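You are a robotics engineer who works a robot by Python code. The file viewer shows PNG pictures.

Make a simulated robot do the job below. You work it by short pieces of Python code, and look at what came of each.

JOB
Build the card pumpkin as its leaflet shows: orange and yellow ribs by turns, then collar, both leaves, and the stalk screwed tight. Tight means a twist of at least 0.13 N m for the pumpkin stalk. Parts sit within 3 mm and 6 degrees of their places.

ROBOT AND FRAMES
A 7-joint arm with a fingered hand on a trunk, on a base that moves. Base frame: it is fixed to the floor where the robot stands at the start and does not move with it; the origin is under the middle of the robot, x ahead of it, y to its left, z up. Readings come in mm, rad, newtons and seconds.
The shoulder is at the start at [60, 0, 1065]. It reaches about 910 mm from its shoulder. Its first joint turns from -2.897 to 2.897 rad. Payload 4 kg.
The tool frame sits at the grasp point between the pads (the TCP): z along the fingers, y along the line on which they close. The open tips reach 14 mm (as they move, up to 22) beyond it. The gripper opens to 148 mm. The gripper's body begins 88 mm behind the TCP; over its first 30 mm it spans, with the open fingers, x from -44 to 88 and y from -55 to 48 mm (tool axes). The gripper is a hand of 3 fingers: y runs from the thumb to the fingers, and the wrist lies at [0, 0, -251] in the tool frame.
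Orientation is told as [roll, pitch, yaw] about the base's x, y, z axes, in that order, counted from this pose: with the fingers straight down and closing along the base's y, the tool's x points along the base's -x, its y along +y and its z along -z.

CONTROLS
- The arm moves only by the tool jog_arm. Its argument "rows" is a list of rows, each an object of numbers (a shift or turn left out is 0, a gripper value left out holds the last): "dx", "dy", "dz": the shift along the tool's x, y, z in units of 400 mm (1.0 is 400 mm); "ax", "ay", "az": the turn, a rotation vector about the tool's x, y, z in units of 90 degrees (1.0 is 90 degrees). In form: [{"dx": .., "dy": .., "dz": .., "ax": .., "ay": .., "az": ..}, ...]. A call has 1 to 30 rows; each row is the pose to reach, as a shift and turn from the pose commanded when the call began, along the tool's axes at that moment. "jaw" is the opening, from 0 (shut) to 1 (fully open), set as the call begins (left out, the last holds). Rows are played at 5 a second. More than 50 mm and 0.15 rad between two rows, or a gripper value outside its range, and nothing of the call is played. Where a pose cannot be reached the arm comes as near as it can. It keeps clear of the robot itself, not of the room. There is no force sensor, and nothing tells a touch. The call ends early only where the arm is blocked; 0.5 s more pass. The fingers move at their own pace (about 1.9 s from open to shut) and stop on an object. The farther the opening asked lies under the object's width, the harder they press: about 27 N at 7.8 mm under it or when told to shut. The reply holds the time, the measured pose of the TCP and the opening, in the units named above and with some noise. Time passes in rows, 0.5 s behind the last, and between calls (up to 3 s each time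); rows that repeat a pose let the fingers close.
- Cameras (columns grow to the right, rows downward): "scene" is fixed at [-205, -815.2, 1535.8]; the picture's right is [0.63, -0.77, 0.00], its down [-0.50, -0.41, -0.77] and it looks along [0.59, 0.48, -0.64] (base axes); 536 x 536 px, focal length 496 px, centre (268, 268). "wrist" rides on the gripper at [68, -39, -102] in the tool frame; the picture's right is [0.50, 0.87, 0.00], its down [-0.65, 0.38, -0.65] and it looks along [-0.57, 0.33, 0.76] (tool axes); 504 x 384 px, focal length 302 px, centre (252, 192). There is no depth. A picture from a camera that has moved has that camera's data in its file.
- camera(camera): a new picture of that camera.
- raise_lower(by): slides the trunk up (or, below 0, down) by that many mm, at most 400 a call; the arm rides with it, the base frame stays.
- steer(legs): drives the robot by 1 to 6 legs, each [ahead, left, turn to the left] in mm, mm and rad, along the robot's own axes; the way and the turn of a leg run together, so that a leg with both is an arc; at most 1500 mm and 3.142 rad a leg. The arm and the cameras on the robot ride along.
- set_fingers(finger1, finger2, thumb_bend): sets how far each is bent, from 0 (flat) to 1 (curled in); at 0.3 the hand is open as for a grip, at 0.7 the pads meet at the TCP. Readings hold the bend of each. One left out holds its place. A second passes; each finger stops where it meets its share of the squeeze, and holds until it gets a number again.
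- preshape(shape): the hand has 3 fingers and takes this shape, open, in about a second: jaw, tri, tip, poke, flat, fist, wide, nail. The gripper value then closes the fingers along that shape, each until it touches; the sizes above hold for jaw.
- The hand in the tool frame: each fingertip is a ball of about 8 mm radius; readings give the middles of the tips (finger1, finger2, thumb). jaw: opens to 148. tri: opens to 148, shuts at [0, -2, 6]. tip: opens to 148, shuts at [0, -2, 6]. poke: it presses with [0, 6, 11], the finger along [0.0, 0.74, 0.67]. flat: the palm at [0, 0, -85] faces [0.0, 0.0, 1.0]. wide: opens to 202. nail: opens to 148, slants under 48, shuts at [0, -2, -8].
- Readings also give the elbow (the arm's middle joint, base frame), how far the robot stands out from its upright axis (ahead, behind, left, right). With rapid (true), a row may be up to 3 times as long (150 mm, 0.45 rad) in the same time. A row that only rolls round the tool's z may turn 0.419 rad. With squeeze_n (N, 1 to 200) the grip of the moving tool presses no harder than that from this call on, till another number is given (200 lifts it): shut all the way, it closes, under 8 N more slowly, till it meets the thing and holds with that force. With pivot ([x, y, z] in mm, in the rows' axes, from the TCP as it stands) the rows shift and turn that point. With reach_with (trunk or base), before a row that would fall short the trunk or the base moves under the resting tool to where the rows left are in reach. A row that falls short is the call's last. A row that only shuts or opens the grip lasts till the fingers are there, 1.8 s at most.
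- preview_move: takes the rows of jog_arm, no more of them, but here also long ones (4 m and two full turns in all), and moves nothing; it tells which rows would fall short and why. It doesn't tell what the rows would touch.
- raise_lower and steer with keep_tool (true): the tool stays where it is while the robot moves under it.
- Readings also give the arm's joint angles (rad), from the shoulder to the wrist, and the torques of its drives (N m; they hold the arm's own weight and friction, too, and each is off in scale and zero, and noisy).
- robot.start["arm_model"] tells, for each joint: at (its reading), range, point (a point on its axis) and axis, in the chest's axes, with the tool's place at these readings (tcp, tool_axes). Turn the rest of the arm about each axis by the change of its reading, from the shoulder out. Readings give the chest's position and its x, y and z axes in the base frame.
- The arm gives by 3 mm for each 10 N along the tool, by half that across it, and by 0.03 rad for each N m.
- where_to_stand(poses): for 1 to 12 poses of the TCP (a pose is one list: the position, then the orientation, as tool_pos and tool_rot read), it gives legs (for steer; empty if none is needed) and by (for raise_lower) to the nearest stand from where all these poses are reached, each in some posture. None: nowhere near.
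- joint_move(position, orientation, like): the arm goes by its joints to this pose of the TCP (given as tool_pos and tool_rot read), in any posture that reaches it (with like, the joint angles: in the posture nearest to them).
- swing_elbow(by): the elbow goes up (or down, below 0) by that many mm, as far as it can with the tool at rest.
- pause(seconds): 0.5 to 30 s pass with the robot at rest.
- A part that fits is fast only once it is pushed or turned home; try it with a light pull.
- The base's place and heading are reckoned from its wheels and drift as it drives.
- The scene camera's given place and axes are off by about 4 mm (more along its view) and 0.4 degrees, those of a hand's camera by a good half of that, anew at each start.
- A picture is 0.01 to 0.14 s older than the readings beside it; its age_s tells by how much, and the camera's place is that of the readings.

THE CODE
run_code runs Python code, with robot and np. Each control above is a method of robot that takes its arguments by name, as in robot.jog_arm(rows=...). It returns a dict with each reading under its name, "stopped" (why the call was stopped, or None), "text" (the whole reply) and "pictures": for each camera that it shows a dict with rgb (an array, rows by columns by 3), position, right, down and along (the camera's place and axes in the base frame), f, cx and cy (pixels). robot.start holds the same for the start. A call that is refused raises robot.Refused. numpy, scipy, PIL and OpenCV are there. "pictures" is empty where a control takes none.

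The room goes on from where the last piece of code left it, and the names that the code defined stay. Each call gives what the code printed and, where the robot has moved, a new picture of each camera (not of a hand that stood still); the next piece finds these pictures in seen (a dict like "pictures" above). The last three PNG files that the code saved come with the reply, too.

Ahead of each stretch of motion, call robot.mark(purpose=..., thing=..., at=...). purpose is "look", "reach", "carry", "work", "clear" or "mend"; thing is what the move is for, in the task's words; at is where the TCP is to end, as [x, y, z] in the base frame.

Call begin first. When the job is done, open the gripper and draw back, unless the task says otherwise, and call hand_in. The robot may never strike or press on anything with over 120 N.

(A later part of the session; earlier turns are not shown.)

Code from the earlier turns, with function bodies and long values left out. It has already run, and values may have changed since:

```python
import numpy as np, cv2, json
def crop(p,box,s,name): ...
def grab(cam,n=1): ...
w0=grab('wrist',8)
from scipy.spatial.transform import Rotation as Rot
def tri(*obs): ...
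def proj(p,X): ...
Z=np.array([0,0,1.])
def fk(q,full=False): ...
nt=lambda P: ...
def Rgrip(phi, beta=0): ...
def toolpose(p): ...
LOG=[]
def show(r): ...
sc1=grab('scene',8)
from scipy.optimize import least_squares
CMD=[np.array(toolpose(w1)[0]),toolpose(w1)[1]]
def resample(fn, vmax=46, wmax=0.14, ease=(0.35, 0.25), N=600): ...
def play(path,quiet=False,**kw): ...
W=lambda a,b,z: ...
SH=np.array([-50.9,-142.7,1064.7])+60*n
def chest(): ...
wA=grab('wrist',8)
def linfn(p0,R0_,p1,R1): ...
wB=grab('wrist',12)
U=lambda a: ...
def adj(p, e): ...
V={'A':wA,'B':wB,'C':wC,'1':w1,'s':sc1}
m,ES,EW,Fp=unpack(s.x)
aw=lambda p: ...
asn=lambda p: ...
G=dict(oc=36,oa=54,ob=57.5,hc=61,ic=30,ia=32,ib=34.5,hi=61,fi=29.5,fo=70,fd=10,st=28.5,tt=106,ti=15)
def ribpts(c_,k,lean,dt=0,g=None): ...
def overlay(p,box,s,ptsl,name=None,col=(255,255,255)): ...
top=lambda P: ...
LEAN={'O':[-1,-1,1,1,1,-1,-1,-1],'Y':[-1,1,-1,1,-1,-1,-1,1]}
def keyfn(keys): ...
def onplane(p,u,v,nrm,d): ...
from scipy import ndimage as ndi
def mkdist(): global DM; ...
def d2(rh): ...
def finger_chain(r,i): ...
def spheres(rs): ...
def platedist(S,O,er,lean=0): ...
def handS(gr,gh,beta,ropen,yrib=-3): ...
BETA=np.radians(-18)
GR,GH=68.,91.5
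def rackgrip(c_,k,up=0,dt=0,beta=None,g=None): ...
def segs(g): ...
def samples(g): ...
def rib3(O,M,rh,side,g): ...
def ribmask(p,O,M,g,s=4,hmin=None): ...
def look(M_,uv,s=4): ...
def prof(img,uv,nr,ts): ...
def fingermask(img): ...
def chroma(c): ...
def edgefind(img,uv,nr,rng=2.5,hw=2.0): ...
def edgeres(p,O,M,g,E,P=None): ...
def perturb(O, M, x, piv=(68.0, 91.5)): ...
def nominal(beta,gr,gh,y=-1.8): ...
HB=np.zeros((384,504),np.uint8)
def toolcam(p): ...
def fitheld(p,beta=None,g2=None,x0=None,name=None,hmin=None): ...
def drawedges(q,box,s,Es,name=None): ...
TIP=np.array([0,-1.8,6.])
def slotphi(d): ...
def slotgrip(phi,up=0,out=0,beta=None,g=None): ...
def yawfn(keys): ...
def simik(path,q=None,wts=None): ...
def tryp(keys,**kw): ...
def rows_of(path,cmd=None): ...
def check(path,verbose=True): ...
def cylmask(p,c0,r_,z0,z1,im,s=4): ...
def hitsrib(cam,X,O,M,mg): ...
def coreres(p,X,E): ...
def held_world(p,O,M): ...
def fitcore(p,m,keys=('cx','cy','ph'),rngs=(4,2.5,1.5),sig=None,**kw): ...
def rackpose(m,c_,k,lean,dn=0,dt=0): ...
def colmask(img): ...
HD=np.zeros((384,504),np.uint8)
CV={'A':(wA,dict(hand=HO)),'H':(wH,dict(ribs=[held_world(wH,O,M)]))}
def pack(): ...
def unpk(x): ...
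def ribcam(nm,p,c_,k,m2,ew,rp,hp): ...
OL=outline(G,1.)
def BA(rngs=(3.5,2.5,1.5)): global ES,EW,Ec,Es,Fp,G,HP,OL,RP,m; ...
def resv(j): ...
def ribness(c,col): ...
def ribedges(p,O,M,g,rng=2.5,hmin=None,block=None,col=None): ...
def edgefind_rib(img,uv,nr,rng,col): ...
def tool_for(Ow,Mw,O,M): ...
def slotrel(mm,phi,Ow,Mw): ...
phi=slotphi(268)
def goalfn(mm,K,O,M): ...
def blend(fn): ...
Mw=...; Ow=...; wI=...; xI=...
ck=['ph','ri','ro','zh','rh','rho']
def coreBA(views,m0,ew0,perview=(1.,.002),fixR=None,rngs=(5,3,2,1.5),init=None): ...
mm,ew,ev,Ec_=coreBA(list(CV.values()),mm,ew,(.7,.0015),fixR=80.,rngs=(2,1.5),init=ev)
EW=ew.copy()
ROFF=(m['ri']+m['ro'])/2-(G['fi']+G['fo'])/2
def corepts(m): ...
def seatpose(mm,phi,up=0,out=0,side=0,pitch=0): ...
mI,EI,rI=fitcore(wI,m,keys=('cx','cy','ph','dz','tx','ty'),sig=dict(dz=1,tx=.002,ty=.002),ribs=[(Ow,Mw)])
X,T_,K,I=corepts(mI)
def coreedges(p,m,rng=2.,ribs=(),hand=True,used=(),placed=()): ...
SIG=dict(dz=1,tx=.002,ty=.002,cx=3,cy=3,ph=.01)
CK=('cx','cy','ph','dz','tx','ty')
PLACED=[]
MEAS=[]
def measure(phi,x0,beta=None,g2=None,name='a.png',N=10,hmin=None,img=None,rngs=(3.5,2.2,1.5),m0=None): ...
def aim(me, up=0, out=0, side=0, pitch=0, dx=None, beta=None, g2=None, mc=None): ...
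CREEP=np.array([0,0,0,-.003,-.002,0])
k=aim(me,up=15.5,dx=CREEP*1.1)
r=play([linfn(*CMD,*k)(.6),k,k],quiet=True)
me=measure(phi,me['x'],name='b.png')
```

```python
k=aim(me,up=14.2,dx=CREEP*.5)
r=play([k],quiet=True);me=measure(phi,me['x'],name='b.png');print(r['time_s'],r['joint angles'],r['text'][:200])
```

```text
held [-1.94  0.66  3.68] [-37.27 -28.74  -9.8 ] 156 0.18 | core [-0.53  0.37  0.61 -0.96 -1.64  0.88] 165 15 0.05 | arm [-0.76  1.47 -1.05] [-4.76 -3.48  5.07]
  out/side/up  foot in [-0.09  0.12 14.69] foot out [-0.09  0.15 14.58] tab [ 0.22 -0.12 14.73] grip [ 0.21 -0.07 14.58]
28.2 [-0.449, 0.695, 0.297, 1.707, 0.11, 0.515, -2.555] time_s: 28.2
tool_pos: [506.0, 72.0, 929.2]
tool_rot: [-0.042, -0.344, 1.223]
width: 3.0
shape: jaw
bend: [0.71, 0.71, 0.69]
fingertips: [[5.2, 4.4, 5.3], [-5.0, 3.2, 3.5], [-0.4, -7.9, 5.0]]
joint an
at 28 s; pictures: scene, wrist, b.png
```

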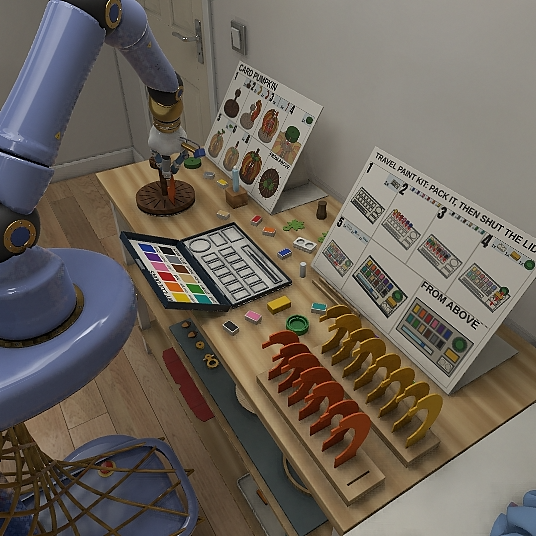

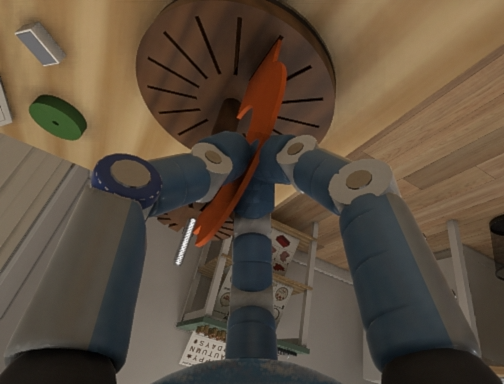

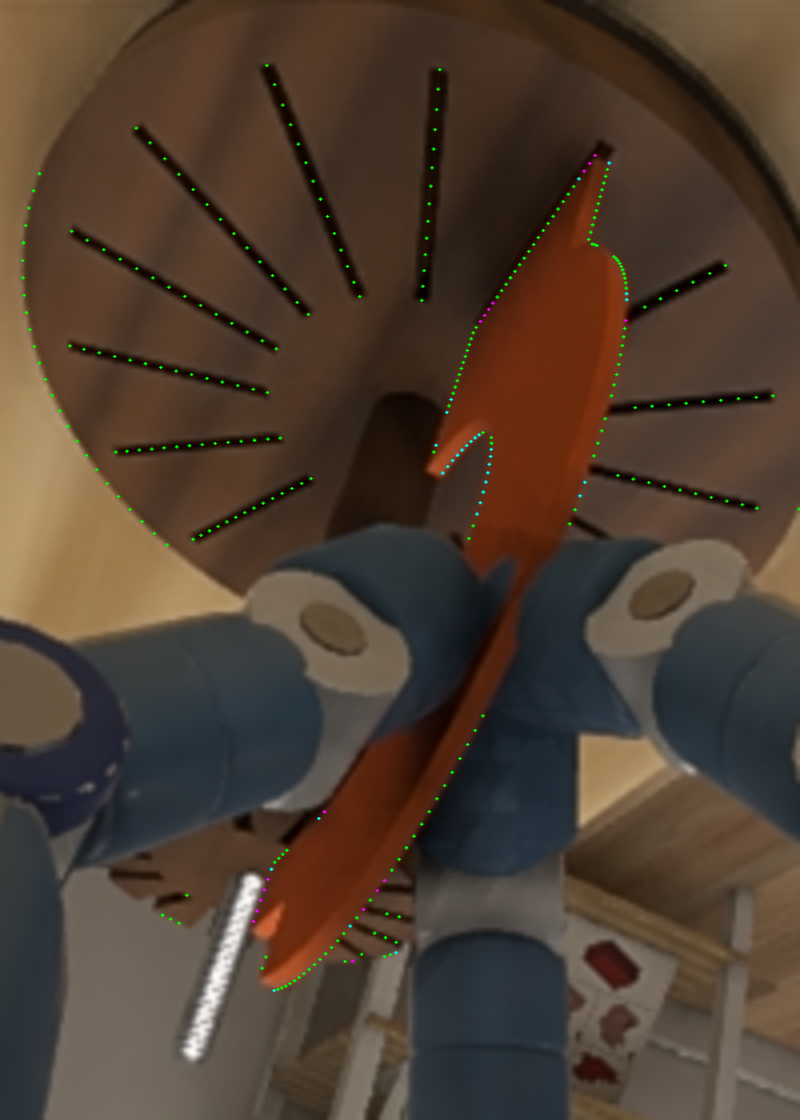

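```python
k=aim(me,up=8)
r=play([linfn(*CMD,*k)(s_) for s_ in (.3,.55,.8,1)],quiet=True);print(r['time_s'],r['joint torques'],LOG[-2]['joint torques'])
me=measure(phi,me['x'],name='b.png',hmin=-7)
crop(me['w'],(215,15,315,125),9,'a.png')
```

```text
29.4 [0.04, -15.5, 1.78, -4.98, 0.07, -0.27, 0.02] [0.29, -15.68, 2.08, -4.8, 0.15, -0.22, 0.0]
held [-1.58  0.61  3.4 ] [-44.75 -12.21  -0.42] 121 0.17 | core [ 0.94 -0.01  0.09  0.8  -0.49 -0.27] 167 28 0.05 | arm [ 1.23 -0.16  1.09] [-1.08 -5.33  5.57]
  out/side/up  foot in [-0.76 -0.22  8.96] foot out [-0.77  0.2   8.15] tab [1.35 0.24 9.21] grip [1.26 0.76 8.17]
at 29 s; pictures: scene, wrist, b.png, a.png
```

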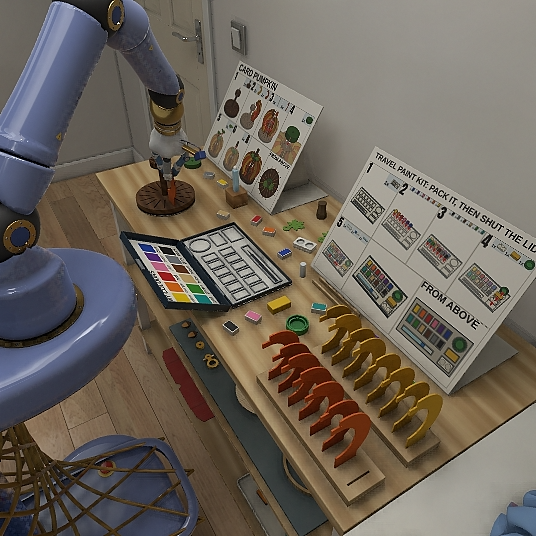

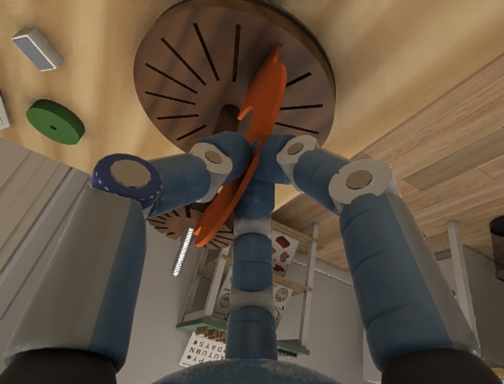

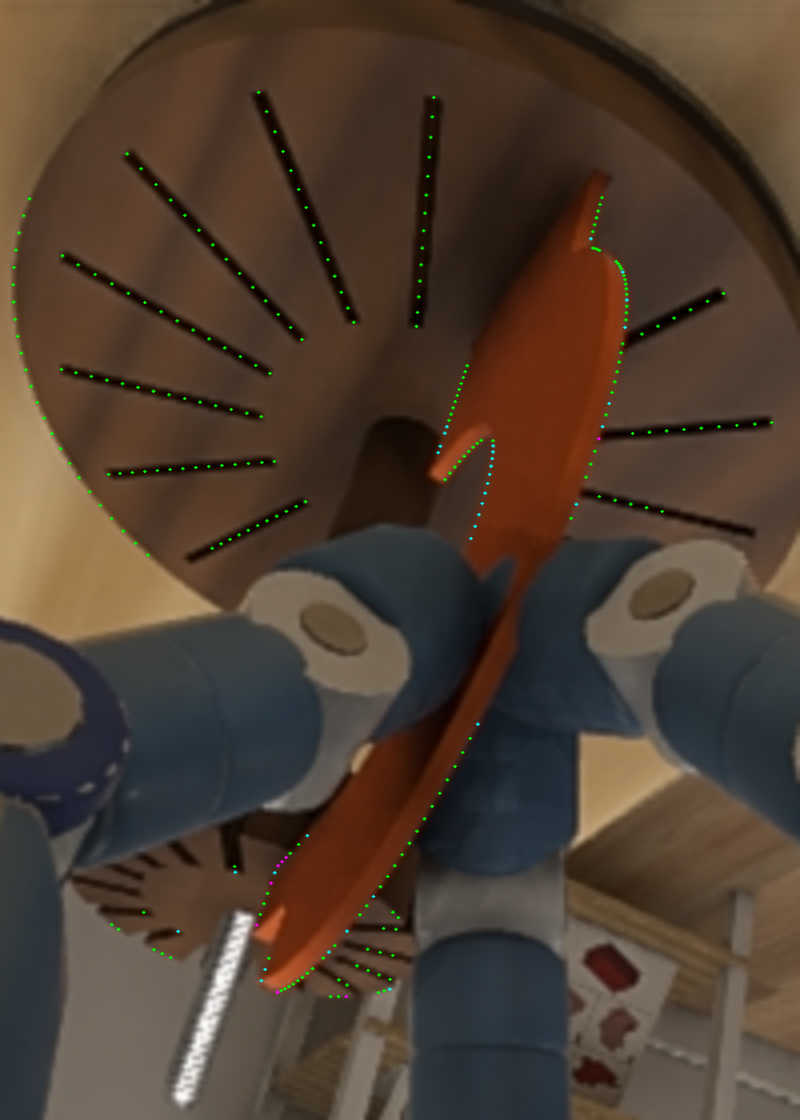

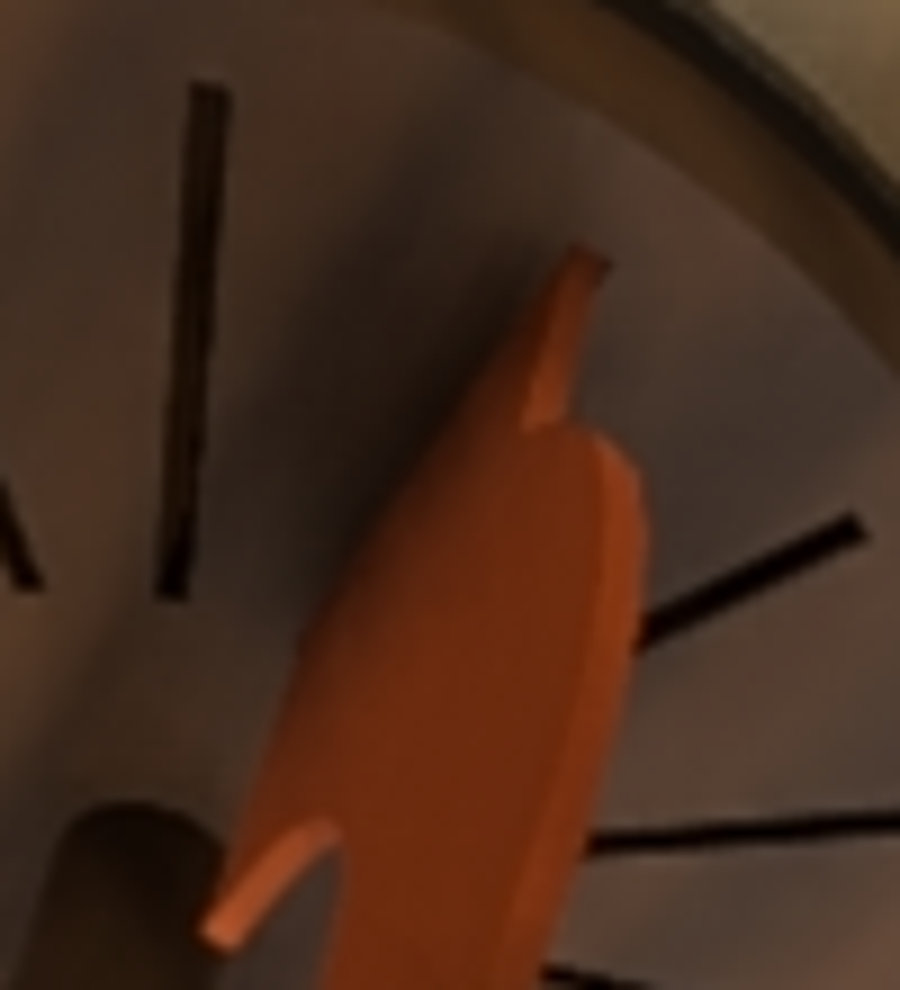

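```python
def wrench(q,dtau):
    a,b,pts,axs=fk(np.array(q),True);J=np.cross(axs,a-pts).T/1000;cp,cR=chest()
    w=np.array([1,1,1,1,3,3,3.]);return cR@np.linalg.lstsq(J.T*w[:,None],-np.array(dtau)*w,rcond=None)[0]
robot.mark(purpose='work',thing='orange rib',at=slotgrip(phi)[0].tolist())
e=U(np.array(phi));s_=np.cross(Z,e)
k=(CMD[0]-0.8*e-0.5*s_-Z*9.3,CMD[1])
r=play([linfn(*CMD,*k)(s_) for s_ in (.35,.65,.88,1)],quiet=True);print(r['time_s'],r['joint torques'],wrench(r['joint angles'],np.array(r['joint torques'])-LOG[-2]['joint torques']))
me=measure(phi,me['x'],name='b.png',hmin=1)
crop(me['w'],(140,190,260,300),8,'a.png')
```

```text
30.4 [0.04, -14.96, 1.98, -4.71, 0.05, -0.25, 0.02] [-0.07 -0.31  1.04]
held [-1.62  0.47  2.94] [-40.6  -12.17  -3.85] 112 0.16 | core [ 0.99 -0.11  0.9   0.64 -0.61 -0.55] 173 52 0.05 | arm [1.19 0.09 1.16] [-1.39 -5.35  5.67]
  out/side/up  foot in [-1.89 -0.48 -0.58] foot out [-1.9  -0.2  -1.37] tab [ 0.17 -0.43 -0.33] grip [ 0.09 -0.07 -1.35]
at 30 s; pictures: scene, wrist, b.png, a.png
```

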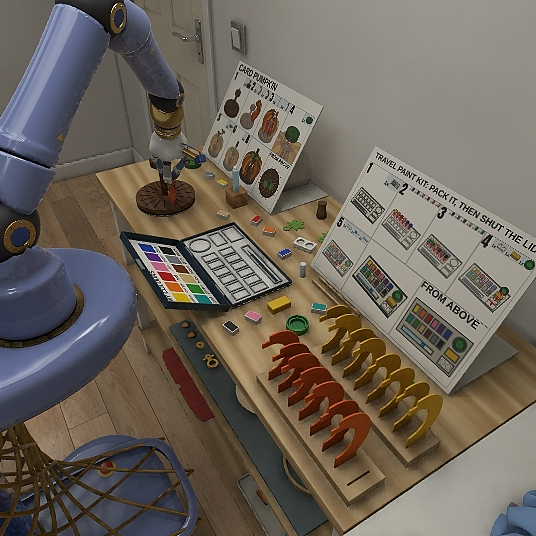

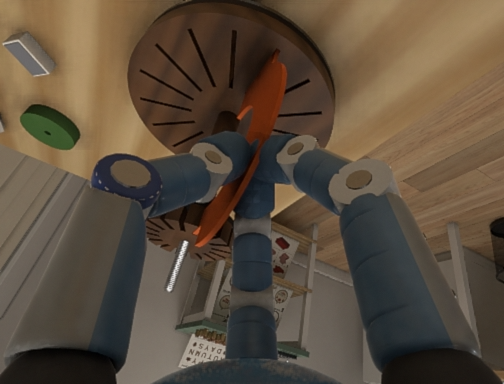

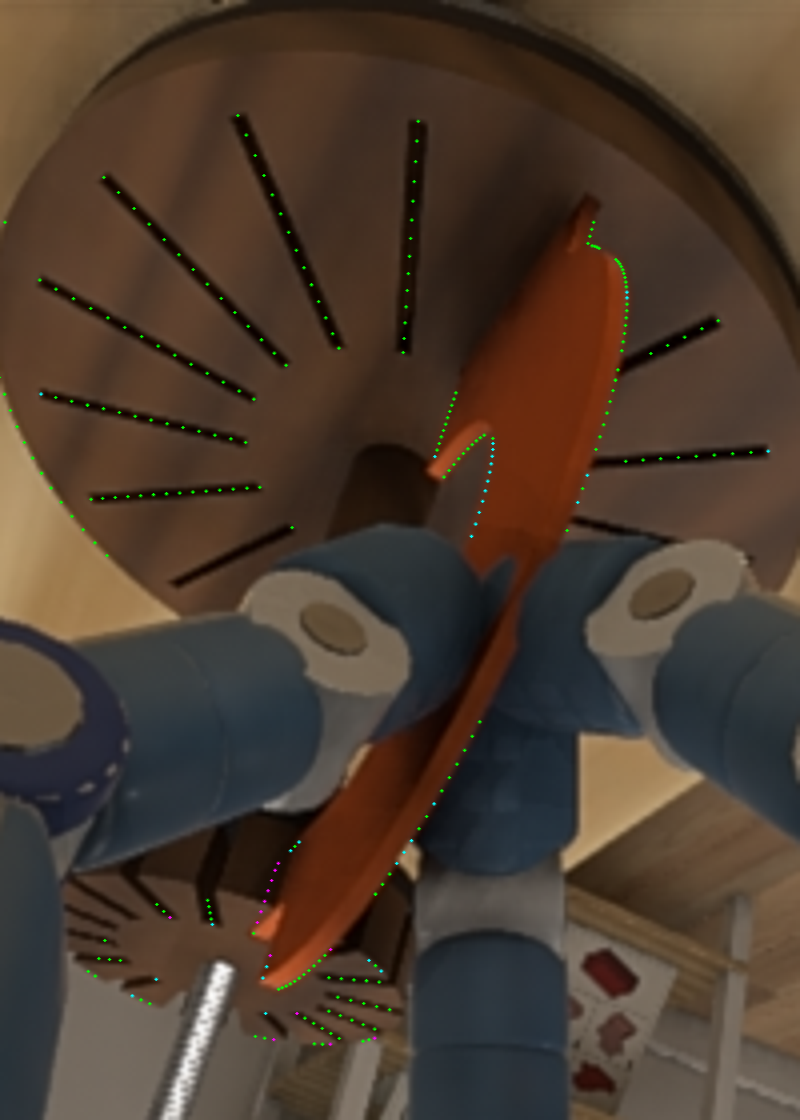

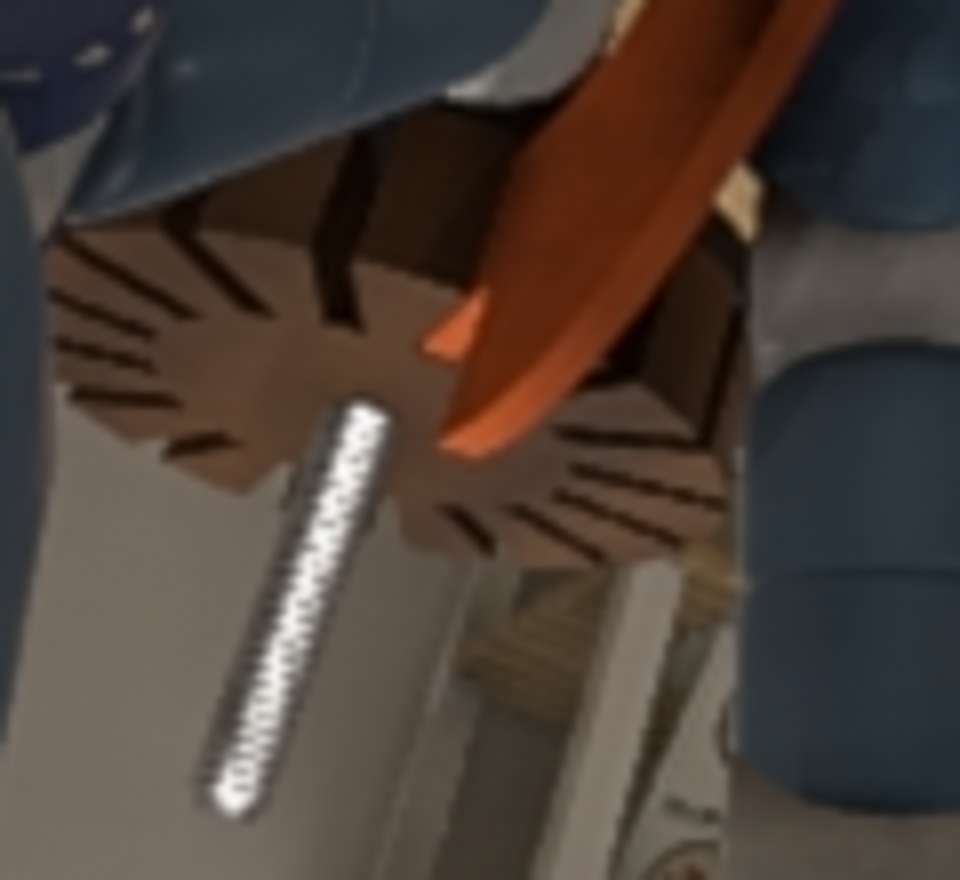

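```python
tq0=np.array(LOG[-1]['joint torques'])
k=(CMD[0]-Z*2,CMD[1]);r=play([k],quiet=True);print(r['time_s'],r['joint torques'],wrench(r['joint angles'],np.array(r['joint torques'])-tq0))
me=measure(phi,me['x'],name=None,hmin=1);crop(me['w'],(140,190,260,300),8,'a.png')
k=(CMD[0]+Z*4,CMD[1]);r=play([linfn(*CMD,*k)(.5),k],quiet=True);print(r['time_s'],r['joint torques'],wrench(r['joint angles'],np.array(r['joint torques'])-tq0))
me=measure(phi,me['x'],name=None,hmin=1);crop(me['w'],(140,190,260,300),8,'b.png')
```

```text
30.8 [0.83, -13.04, 1.8, -3.4, -0.08, -0.17, -0.06] [-0.39  0.29  3.82]
held [-1.59  0.62  3.3 ] [-42.87 -15.47  -9.28] 110 0.15 | core [ 0.86 -0.06  0.85  0.63 -1.09 -0.68] 177 56 0.06 | arm [1.21 0.33 2.82] [-0.85 -6.73  5.57]
  out/side/up  foot in [-1.86 -0.19 -0.63] foot out [-1.87 -0.13 -1.32] tab [-0.07  0.11 -0.41] grip [-0.13  0.17 -1.29]
31.5 [0.45, -15.91, 2.04, -4.65, 0.15, -0.2, 0.02] [ 0.71  0.7  -2.03]
held [-1.65  0.7   3.32] [-39.31 -17.54  -9.89] 109 0.13 | core [ 0.86 -0.3   0.   -0.37 -0.3   0.14] 173 49 0.06 | arm [ 1.23  0.32 -1.03] [-2.25 -4.92  5.  ]
  out/side/up  foot in [-1.75  0.13  0.35] foot out [-1.75  0.14 -0.22] tab [-0.27  0.15  0.53] grip [-0.32  0.15 -0.2 ]
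at 32 s; pictures: scene, wrist, a.png, b.png
```

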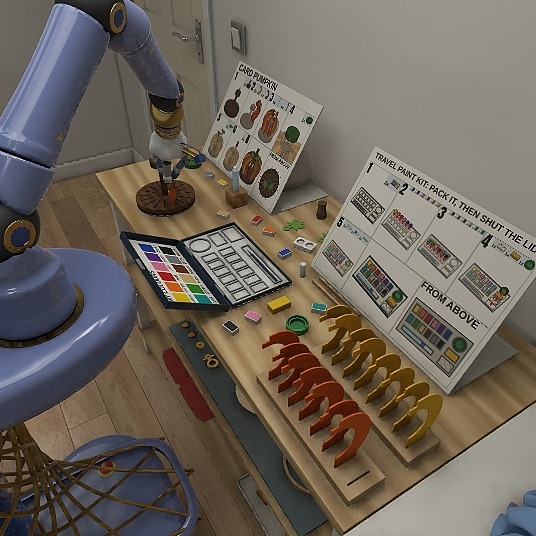

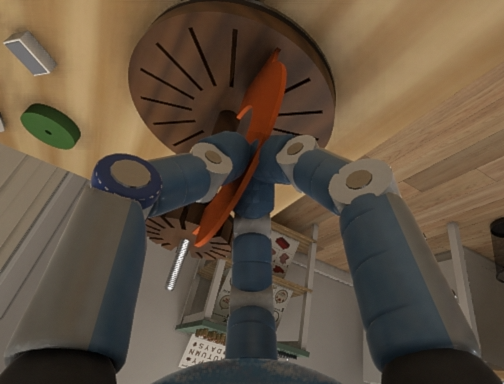

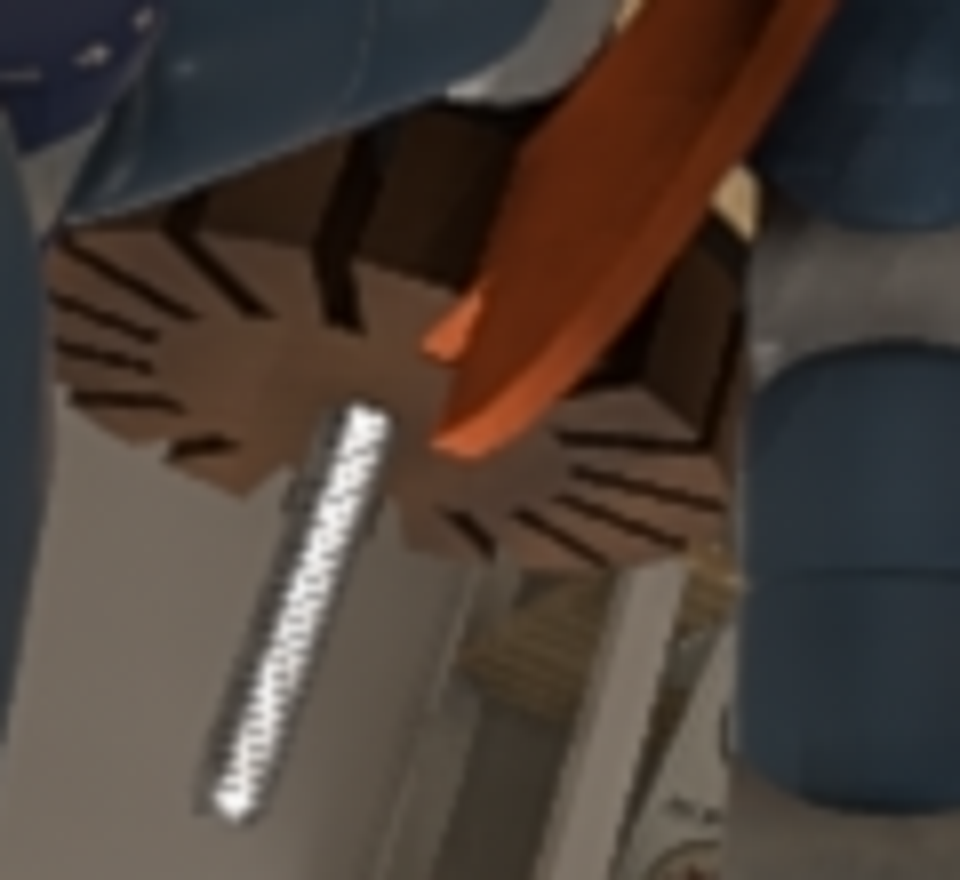

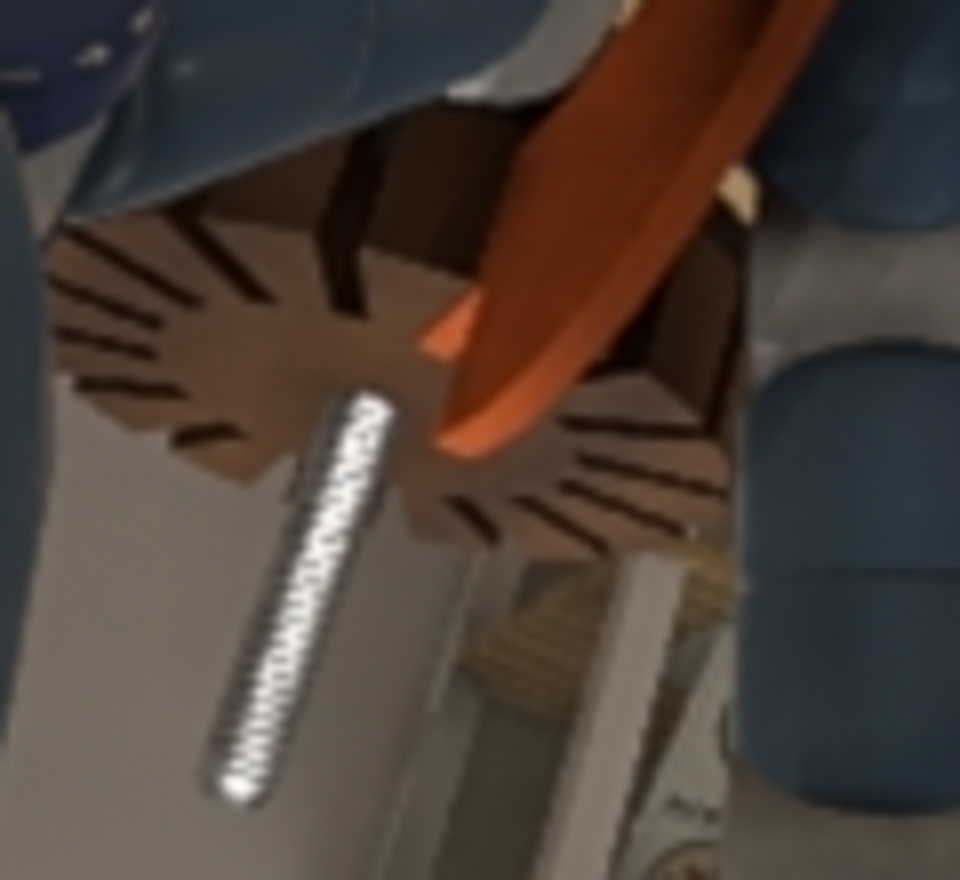

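```python
robot.mark(purpose='clear',thing='orange rib',at=(CMD[0]+Z*45+e*20).tolist())
def release_path(dz=0,h=42,shift=1.8):
    p0,R=CMD;y=R[:,1];zt=R[:,2];b=p0+y*shift+Z*dz
    return [(b,R),(b-zt*3,R),(b-zt*11,R),(b-zt*24,R),(b-zt*h*.9,R),(b-zt*h,R)]
r=play(release_path(dz=-1.5),jaw=13.5/148);print(r['fingertips'])
wJ=grab('wrist',10)
PLACED.append(phi)
def fitplaced(w,mc,a,col=None,block=HD,others=()):
    q=adj(w,EW);O0_,M0_=seatpose(mc,a);x=np.zeros(6);P=samples(G)[0];b=block.copy()
    for o in others: b|=cv2.dilate(ribmask(q,*seatpose(mc,o),G,1,hmin=0),np.ones((3,3),np.uint8))
    for rng in (4,2.5,1.5):
        E=ribedges(q,*perturb(O0_,M0_,x),G,rng,hmin=1,block=b,col=col)
        s=least_squares(lambda x:np.r_[edgeres(q,*perturb(O0_,M0_,x),G,E,P)*E['w']/.25,x/np.array([1.5,.3,4,.004,.015,.005])],x,loss='cauchy',f_scale=2,x_scale=[1,1,1,.01,.01,.01]);x=s.x
    return slotrel(mc,a,*perturb(O0_,M0_,x)),E,edgeres(q,*perturb(O0_,M0_,x),G,E,P)
mJ,EJ,rJ=fitcore(wJ,m,keys=CK,sig=SIG,placed=[seatpose(m,phi)],used=[int(np.round((phi-m['ph'])/(np.pi/8)))%16],hand=HD|HB)
rel,E,rr=fitplaced(wJ,mJ,phi,block=HD|HB);print(np.array([mJ[k]-m[k] for k in CK])*[1,1,1e3,1,1e3,1e3],rel,len(rr))
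drawedges(wJ,(130,0,330,280),4,[(E,rr),(EJ,rJ)],'a.png');
```

```text
t 33.2 stopped None pos [498.2, 58.7, 954.0] rot [-0.042, -0.344, 1.222] w 12.4 q [-0.403, 0.627, 0.326, 1.747, 0.106, 0.546, -2.559] chest [-49.9, -143.5, 1133.9]
[[12.1, 6.4, 5.9], [-12.9, 7.7, 6.2], [-1.1, -15.5, 6.3]]
[-1.58  0.22  3.24 -0.15  2.36  0.93] [[2.53 0.49 2.42]
 [2.53 0.24 2.64]
 [1.96 1.15 2.34]
 [1.96 1.08 2.4 ]
 [1.97 0.81 2.63]] 84
at 33 s; pictures: scene, wrist, a.png
```

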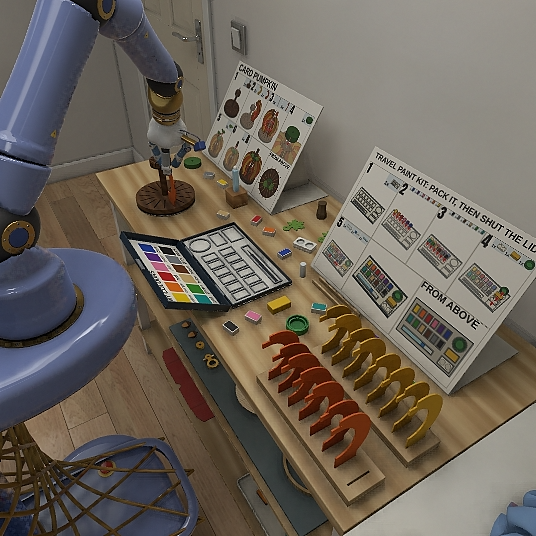

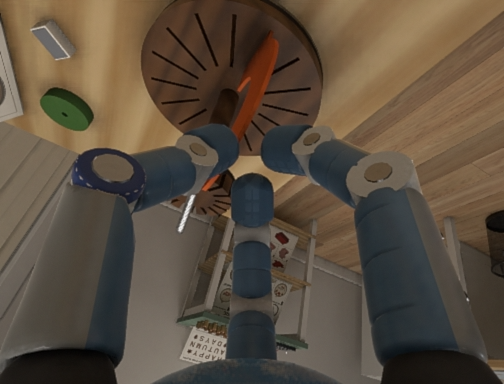

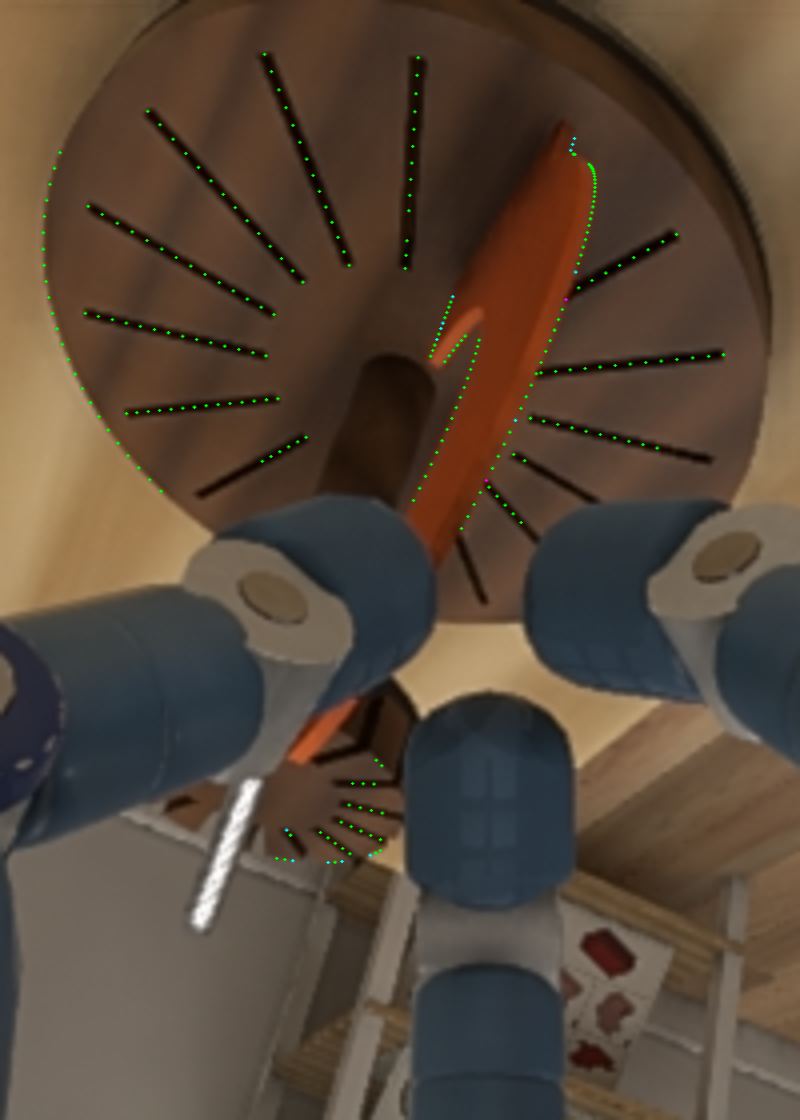

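```python
br=tri((aw(wA),93,233),(aw(wB),155,53),(asn(sc1),235.5,167.5));print('brush',nt(br[0]),br[1],'leaflet',nt(Fp['lc0']),nt(Fp['lc1']),nt(Fp['pl']),'core',nt([m['cx'],m['cy'],m['zd']]))
print('lid',nt(tri((aw(w0),735/2.6,460/2.6),(asn(sc1),166,311))[0]),nt(tri((aw(w0),945/2.6,690/2.6),(asn(sc1),121,232))[0]))
th=m['th'];n=U(np.array(th));t=np.cross(Z,n);BR=nt(br[0])
RACK={'O':list(range(7)),'Y':list(range(8))};LEAN['O'][6]=1
BODY=np.array([[68,-39,-102,26],[50,-28,-120,26],[0,0,-125,52],[0,0,-185,48],[0,0,-251,60]],float)
def pdist(S,O,M):
    q=(S[:,:3]-O)@M;return np.hypot(np.maximum(np.abs(q[:,1])-1.2,0),np.maximum(d2(q[:,[0,2]]),0)+np.maximum(np.hypot(q[:,0]-50,q[:,2]-60)-105,0))-S[:,3]
def cyl(S,c0,r_,z0,z1):
    return np.hypot(np.maximum(np.hypot(S[:,0]-c0[0],S[:,1]-c0[1])-r_,0),np.maximum(np.maximum(z0-S[:,2],S[:,2]-z1),0))-S[:,3]
def boxd(Q,rad,lo,hi): return np.linalg.norm(np.maximum(np.maximum(np.array(lo)-Q,Q-np.array(hi)),0),axis=1)-rad
def obst(S,skip=()):
    Q=nt(S[:,:3]);c0=(m['cx'],m['cy']);D={}
    D['hub']=cyl(S,c0,28,m['zh']-15,m['zh']);D['rod']=cyl(S,c0,2.5,m['zd'],m['zr2']);D['post']=cyl(S,c0,9,m['zd'],m['zh']);D['disc']=cyl(S,c0,80,790,m['zd'])
    D['lid']=boxd(Q,S[:,3],[262,-185,790],[400,105,885]);D['brush']=cyl(S,W(BR[0],BR[1],0),9,790,BR[2]+3);D['table']=S[:,2]-S[:,3]-850+60*(np.hypot(S[:,0]-c0[0],S[:,1]-c0[1])<130)+60*(Q[:,1]<-340)
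    for nm,n0,t0_,t1 in(('lfP',665,95,520),('lfT',632,-560,-130)):
        a=(Q[:,0]-n0)*.494+(Q[:,2]-800)*.869;b=(Q[:,0]-n0)*.869-(Q[:,2]-800)*.494
        D[nm]=boxd(np.c_[a,Q[:,1],b],S[:,3],[0,t0_,0],[305,t1,150])
    for a in PLACED: D['P%d'%round(np.degrees(a-th)%360)]=pdist(S,*seatpose(m,a))
    for c_ in 'OY':
        for k in RACK[c_]: D[c_+str(k)]=pdist(S,*rackpose(m,c_,k,.025*LEAN[c_][k]))
    return {k:v.min() for k,v in D.items() if k not in skip}
def clearance(path,held=None,ropen=10.,skip=(),lim=12,start=None):
    pts=[tuple(start or CMD)]+list(path);F_=np.vstack([spheres([ropen]*3)[:,:4],BODY]);out={}
    if held is not None: Rb=np.c_[rib3(*held,OL[::3],np.zeros(len(OL[::3])),G),np.full(len(OL[::3]),1.2)]
    for i in range(len(path)):
        fn=linfn(*pts[i],*pts[i+1])
        for s_ in (.25,.5,.75,1):
            p,R=fn(s_)
            for nm,S in (('hand',F_),)+((('rib',Rb),) if held is not None else ()):
                for k,v in obst(np.c_[p+S[:,:3]@R.T,S[:,3]],skip).items():
                    if v<out.get((nm,k),(lim,))[0]: out[(nm,k)]=(round(float(v),1),i+1)
    print('clearances',{a+'-'+b:v for (a,b),v in out.items()});return out
def rackgrip(c_,k,up=0,dt=0,beta=None,g=None,dn=0):
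    gr,gh=g or (GR,GH);R=Rgrip(th,BETA if beta is None else beta);P=W(m['n'+c_]-50+gr+dn,m['t0']-k*m['pitch']+dt,m['zr']+gh+up)
    return P-R@TIP,R
GR,GH=68.5,92.;TIP=np.array([0,-2.3,6.])
def phib(R):
    return np.arctan2(-R[0,1],R[1,1]*1.0)+np.pi,None
b12=np.radians(-12)
step=W(20,-50,0)   # the base's move, in the table's axes
pH,RH=rackgrip('Y',7,up=55,beta=b12);pS=pH-step
keys=[(CMD[0],phi,BETA),(W(440,170,1000),phi-.45,BETA),(W(450,-100,1015),th+2.4,np.radians(-15)),(W(485,-400,1005),th+.6,b12),(pS,th,b12)]
path=resample(blend(yawfn(keys)),vmax=48,wmax=.2,ease=(.5,.4));print(len(path));clearance(path,ropen=15,skip=());check(path)
print(np.linalg.norm(pS-251*RH[:,2]-SH-Z*70),simik(path)[::4])
```

```text
brush [621.75 197.43 906.97] [0.78, 0.4, 0.41] leaflet [668.45  94.7  799.96] [671.33 523.23 796.74] [ 633.25 -556.13  804.84] core [458.76 310.04 822.13]
lid [ 276.96 -150.17  854.24] [277.62 105.45 884.52]
25
clearances {}
25 rows: every row is in reach | sim end [ 0.41  1.2  -0.85  0.71  0.62  1.57  0.66]
645.377352503708 [[-0.42  0.56  0.3   1.8   0.13  0.54 -2.47]
 [-0.64  0.26 -0.06  2.11  0.09  0.43 -1.69]
 [-0.83  0.18 -0.42  2.21 -0.15  0.52 -0.86]
 [-0.76  0.24 -0.64  2.15 -0.12  0.68 -0.37]
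 [-0.51  0.45 -0.79  1.94  0.12  0.87 -0.12]
 [-0.1   0.78 -0.86  1.51  0.4   1.17  0.19]
 [ 0.41  1.2  -0.85  0.71  0.62  1.57  0.66]]
at 33 s; pictures: scene, wrist
```

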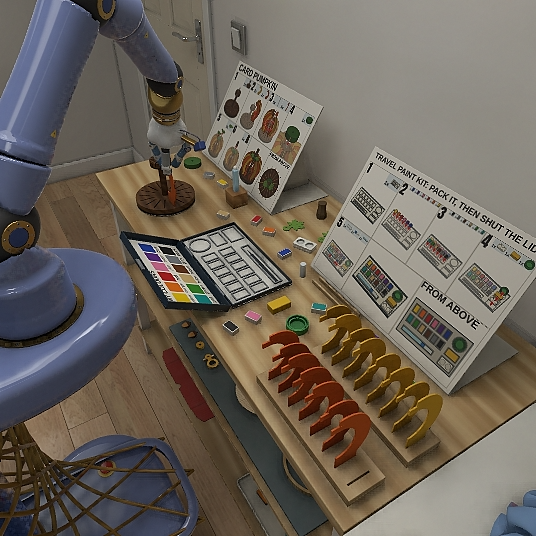

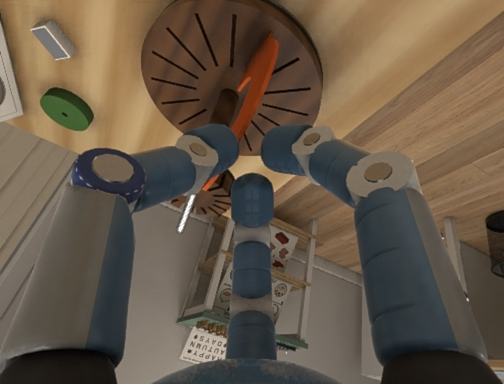

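```python
def steer_by(dn,dt):
    global SH
    l=LOG[-1];x0_,y0_,h0=l['robot x, y, heading'];D=W(dn,dt,0);v=Rot.from_rotvec([0,0,-h0]).apply(D)
    r=robot.steer(legs=[[float(v[0]),float(v[1]),0.]]);show(r);x1,y1,h1=r['robot x, y, heading']
    Rz=Rot.from_rotvec([0,0,h1-h0]).as_matrix();CMD[0]=Rz@(CMD[0]-[x0_,y0_,0])+[x1,y1,0];CMD[1]=Rz@CMD[1]
    SH=np.array(r['chest position'])+60*n;print('base',nt([x1,y1,0]),h1);return r
step=W(20,-70,0);pS=pH-step
keys=[(CMD[0],phi,BETA),(W(440,170,1000),phi-.45,BETA),(W(450,-100,1015),th+2.3,np.radians(-15)),(W(485,-385,1005),th+.55,b12),(pS,th,b12)]
path=resample(blend(yawfn(keys)),vmax=48,wmax=.2,ease=(.5,.34));clearance(path,ropen=17)
if check(path):
    robot.mark(purpose='reach',thing='yellow rib',at=rackgrip('Y',7,beta=b12)[0].tolist())
    r=play(path,jaw=18/148,rapid=True);r=steer_by(20,-70)
    wK=grab('wrist',8)
    overlay(aw(wK),(0,0,400,300),3.2,[rib3(*rackpose(m,'Y',k,.025*LEAN['Y'][k]),OL[::2],np.ones(len(OL[::2])),G) for k in (4,5,6,7)],'a.png')
```

```text
clearances {}
26 rows: every row is in reach | sim end [ 0.34  1.16 -0.86  0.84  0.61  1.52  0.65]
t 38.9 stopped None pos [303.4, -667.9, 968.8] rot [0.0, -0.214, 2.797] w 17.4 q [0.339, 1.168, -0.864, 0.829, 0.618, 1.525, 0.654] chest [-49.9, -143.5, 1134.5]
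t 39.9 stopped None pos [298.6, -740.3, 970.0] rot [0.003, -0.211, 2.796] w 17.4 q [0.337, 1.166, -0.864, 0.834, 0.618, 1.52, 0.651] chest [-55.8, -213.9, 1134.5]
base [  20.37 -221.21    0.  ] -0.336
at 40 s; pictures: scene, wrist, a.png
```

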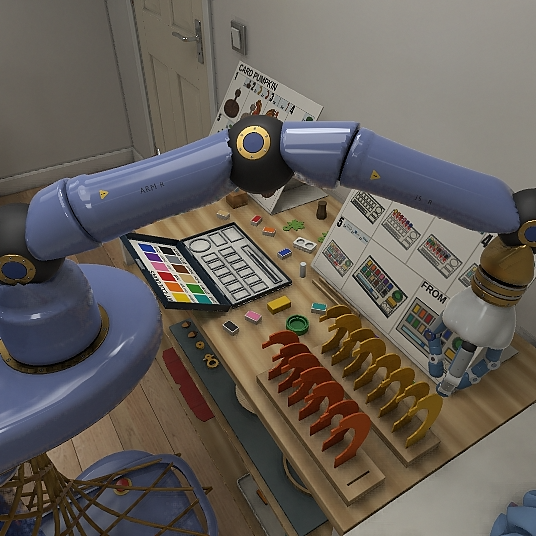

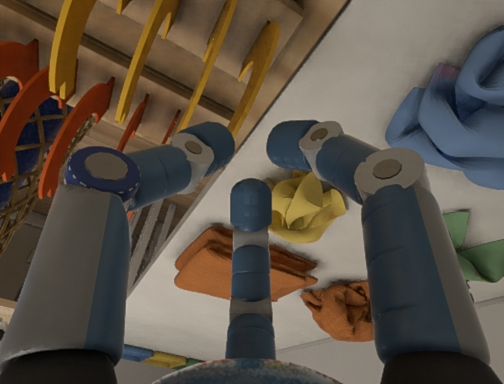

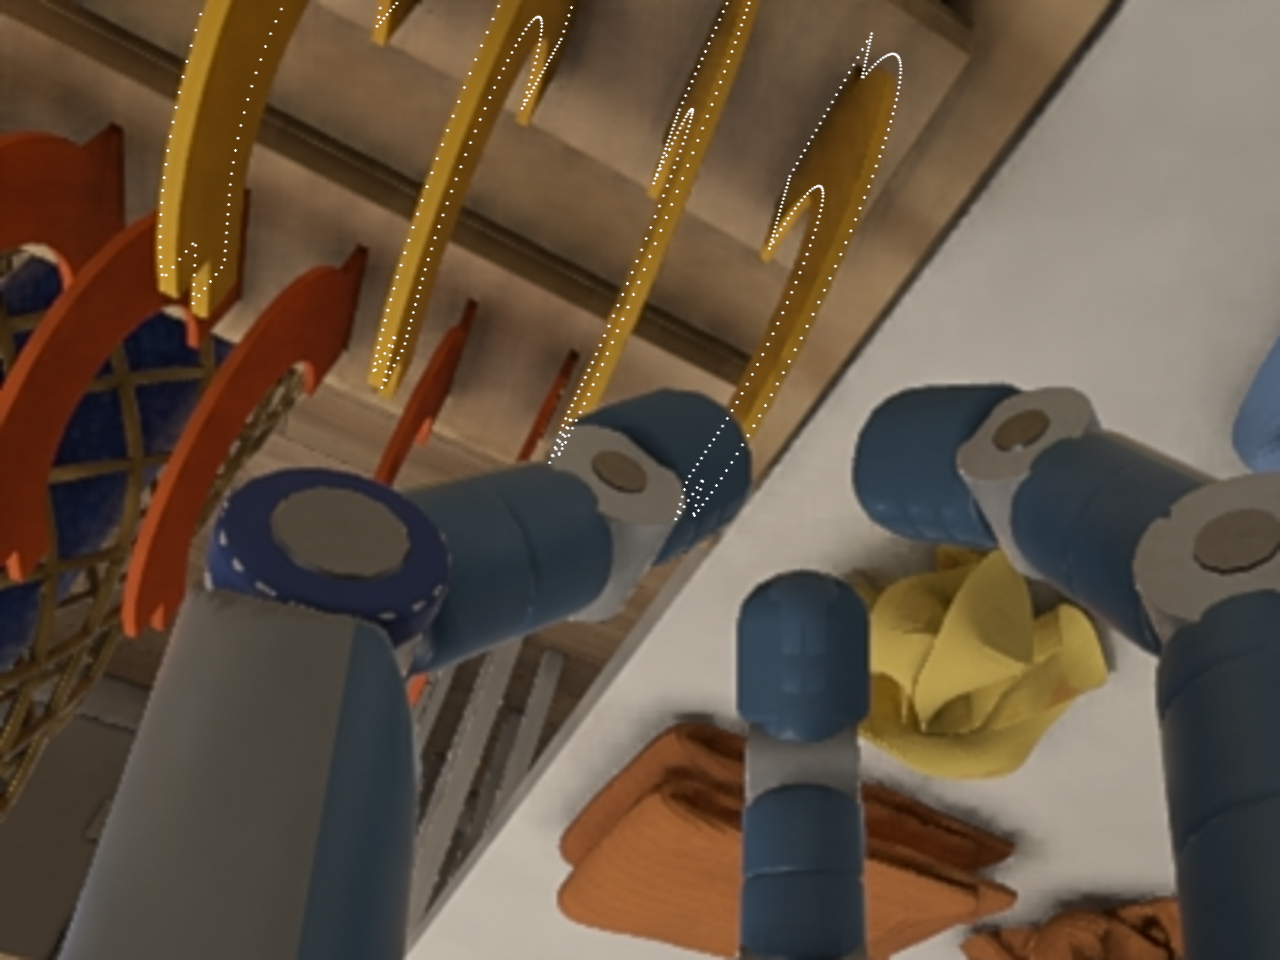

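```python
def fitrack(w,ribs,name='a.png',sig=(3,3,1.2,.004),apply=True):
    q=adj(w,EW);P=samples(G)[0];ks=list(ribs);c0=toolpose(w)[0]*[1,1,0]
    x=np.r_[np.zeros(4),[.025*LEAN[c_][k] for c_,k in ks]];x00=x.copy()
    def ps(x,j):
        O,M=rackpose(m,*ks[j],x[4+j]);R=Rot.from_rotvec([0,0,x[3]]).as_matrix();return c0+R@(O-c0)+W(*x[:3]),R@M
    for rng in (6,4,2.5,1.5):
        mk=[]
        for j in range(len(ks)):
            O,M=ps(x,j);mk.append(cv2.dilate(ribmask(q,O,M,G,1,hmin=0),np.ones((5,5),np.uint8)))
        Es=[]
        for j in range(len(ks)):
            b=(HD|HB).copy()
            for i in range(len(ks)):
                if i!=j: b|=mk[i]
            Es.append(ribedges(q,*ps(x,j),G,rng,hmin=1,block=b,col=ks[j][0]))
        f=lambda x:np.r_[np.concatenate([edgeres(q,*ps(x,j),G,E,P)*E['w']/.4 for j,E in enumerate(Es)]),(x-x00)/np.r_[sig,[.03]*len(ks)]]
        s=least_squares(f,x,loss='cauchy',f_scale=2 if rng<3 else 6,x_scale='jac');x=s.x
    print('rack shift n,t,z',x[:3],'turn',round(x[3]*1e3,1),'leans',dict(zip(ks,(x[4:]*1e3).round().tolist())),[len(E['i']) for E in Es])
    if name: drawedges(q,(0,0,400,260),3,[(E,edgeres(q,*ps(x,j),G,E,P)) for j,E in enumerate(Es)],name)
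    if apply:
        m['nO']+=x[0];m['nY']+=x[0];m['t0']+=x[1];m['zr']+=x[2]
        for (c_,k),l,E in zip(ks,x[4:],Es):
            if len(E['i'])>25: LEAN[c_][k]=float(np.clip(l/.025,-1.3,1.3))
    return x
xr=fitrack(wK,[('Y',7),('Y',6),('Y',5),('Y',4),('O',6),('O',5),('O',4),('O',3),('O',2)]);print({k:round(m[k],2) for k in('nO','nY','t0','zr')})
p,R=toolpose(wK);print(nt(p-CMD[0]))
```

```text
rack shift n,t,z [-3.83  0.43 -0.75] turn -1.9 leans {('Y', 7): 31.0, ('Y', 6): -27.0, ('Y', 5): -24.0, ('Y', 4): -22.0, ('O', 6): 32.0, ('O', 5): -30.0, ('O', 4): 39.0, ('O', 3): 37.0, ('O', 2): 53.0} [102, 70, 96, 40, 30, 52, 95, 64, 38]
{'nO': np.float64(392.07), 'nY': np.float64(507.94), 't0': np.float64(-369.96), 'zr': np.float64(816.46)}
[-2.93 -0.47 -1.1 ]
at 40 s; pictures: a.png
```

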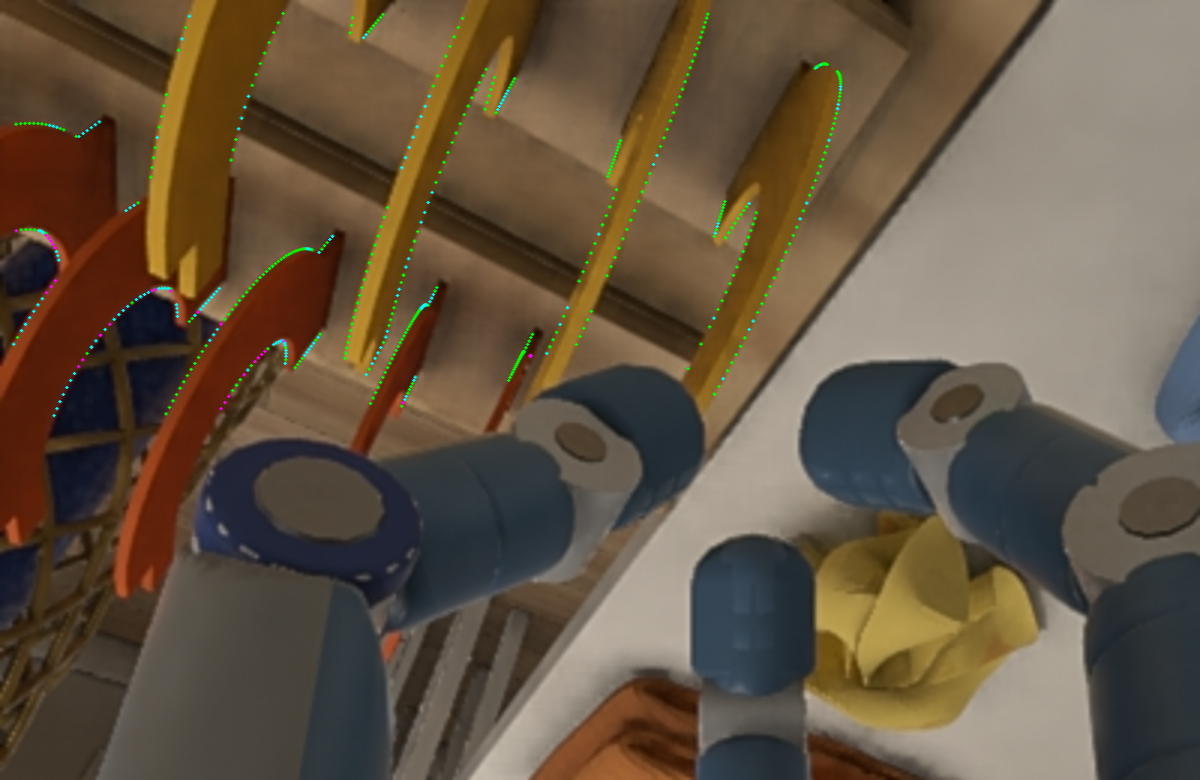

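```python
e_=nt(p-CMD[0]);m['nO']-=e_[0];m['nY']-=e_[0];m['t0']-=e_[1];m['zr']-=e_[2]
for c_ in 'OY': LEAN[c_]=[float(np.clip(v,-1.25,1.25)) for v in LEAN[c_]]
def descend_keys(c_,k,beta,g=None):
    l=.025*LEAN[c_][k];f=lambda up,dt:(rackgrip(c_,k,up,dt,beta,g)[0],th,beta)
    return [f(27,l*112-2.1),f(9,l*100-2.1),f(0,l*46-1.1)]
def close_on(c_,k,beta,g=None):
    kk=rackgrip(c_,k,0,0,beta,g);r=play([kk,kk,kk],quiet=True,jaw=0,squeeze_n=20);RACK[c_].remove(k)
    print('closed',r['width'],r['fingertips'],r['time_s']);return r
path=resample(blend(yawfn([(CMD[0],th,b12)]+descend_keys('Y',7,b12))),vmax=20,ease=(.5,.25));clearance(path,ropen=17,lim=6)
if check(path):
    r=play(path);w=grab('wrist',4);crop(w,(100,0,400,280),3,'a.png')
    r=close_on('Y',7,b12);w=grab('wrist',8);x,O,M,E,rr=fitheld(w,b12,name='b.png',hmin=1);print(x[:3],x[3:]*1e3,len(rr))
```

```text
clearances {'hand-Y7': (2.3, 5), 'hand-Y6': (-5.1, 5)}
5 rows: every row is in reach | sim end [ 0.33  1.23 -0.84  0.88  0.64  1.42  0.65]
t 41.8 stopped None pos [297.4, -738.2, 915.0] rot [0.001, -0.211, 2.796] w 17.4 q [0.325, 1.22, -0.831, 0.904, 0.632, 1.405, 0.644] chest [-55.0, -216.4, 1135.7]
closed 0.0 [[5.1, 5.2, 4.8], [-6.3, 5.0, 5.4], [0.0, -7.0, 5.7]] 43.2
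[ 0.53 -0.8   0.77] [  0.33   3.86 -12.3 ] 125
at 43 s; pictures: scene, wrist, a.png, b.png
```

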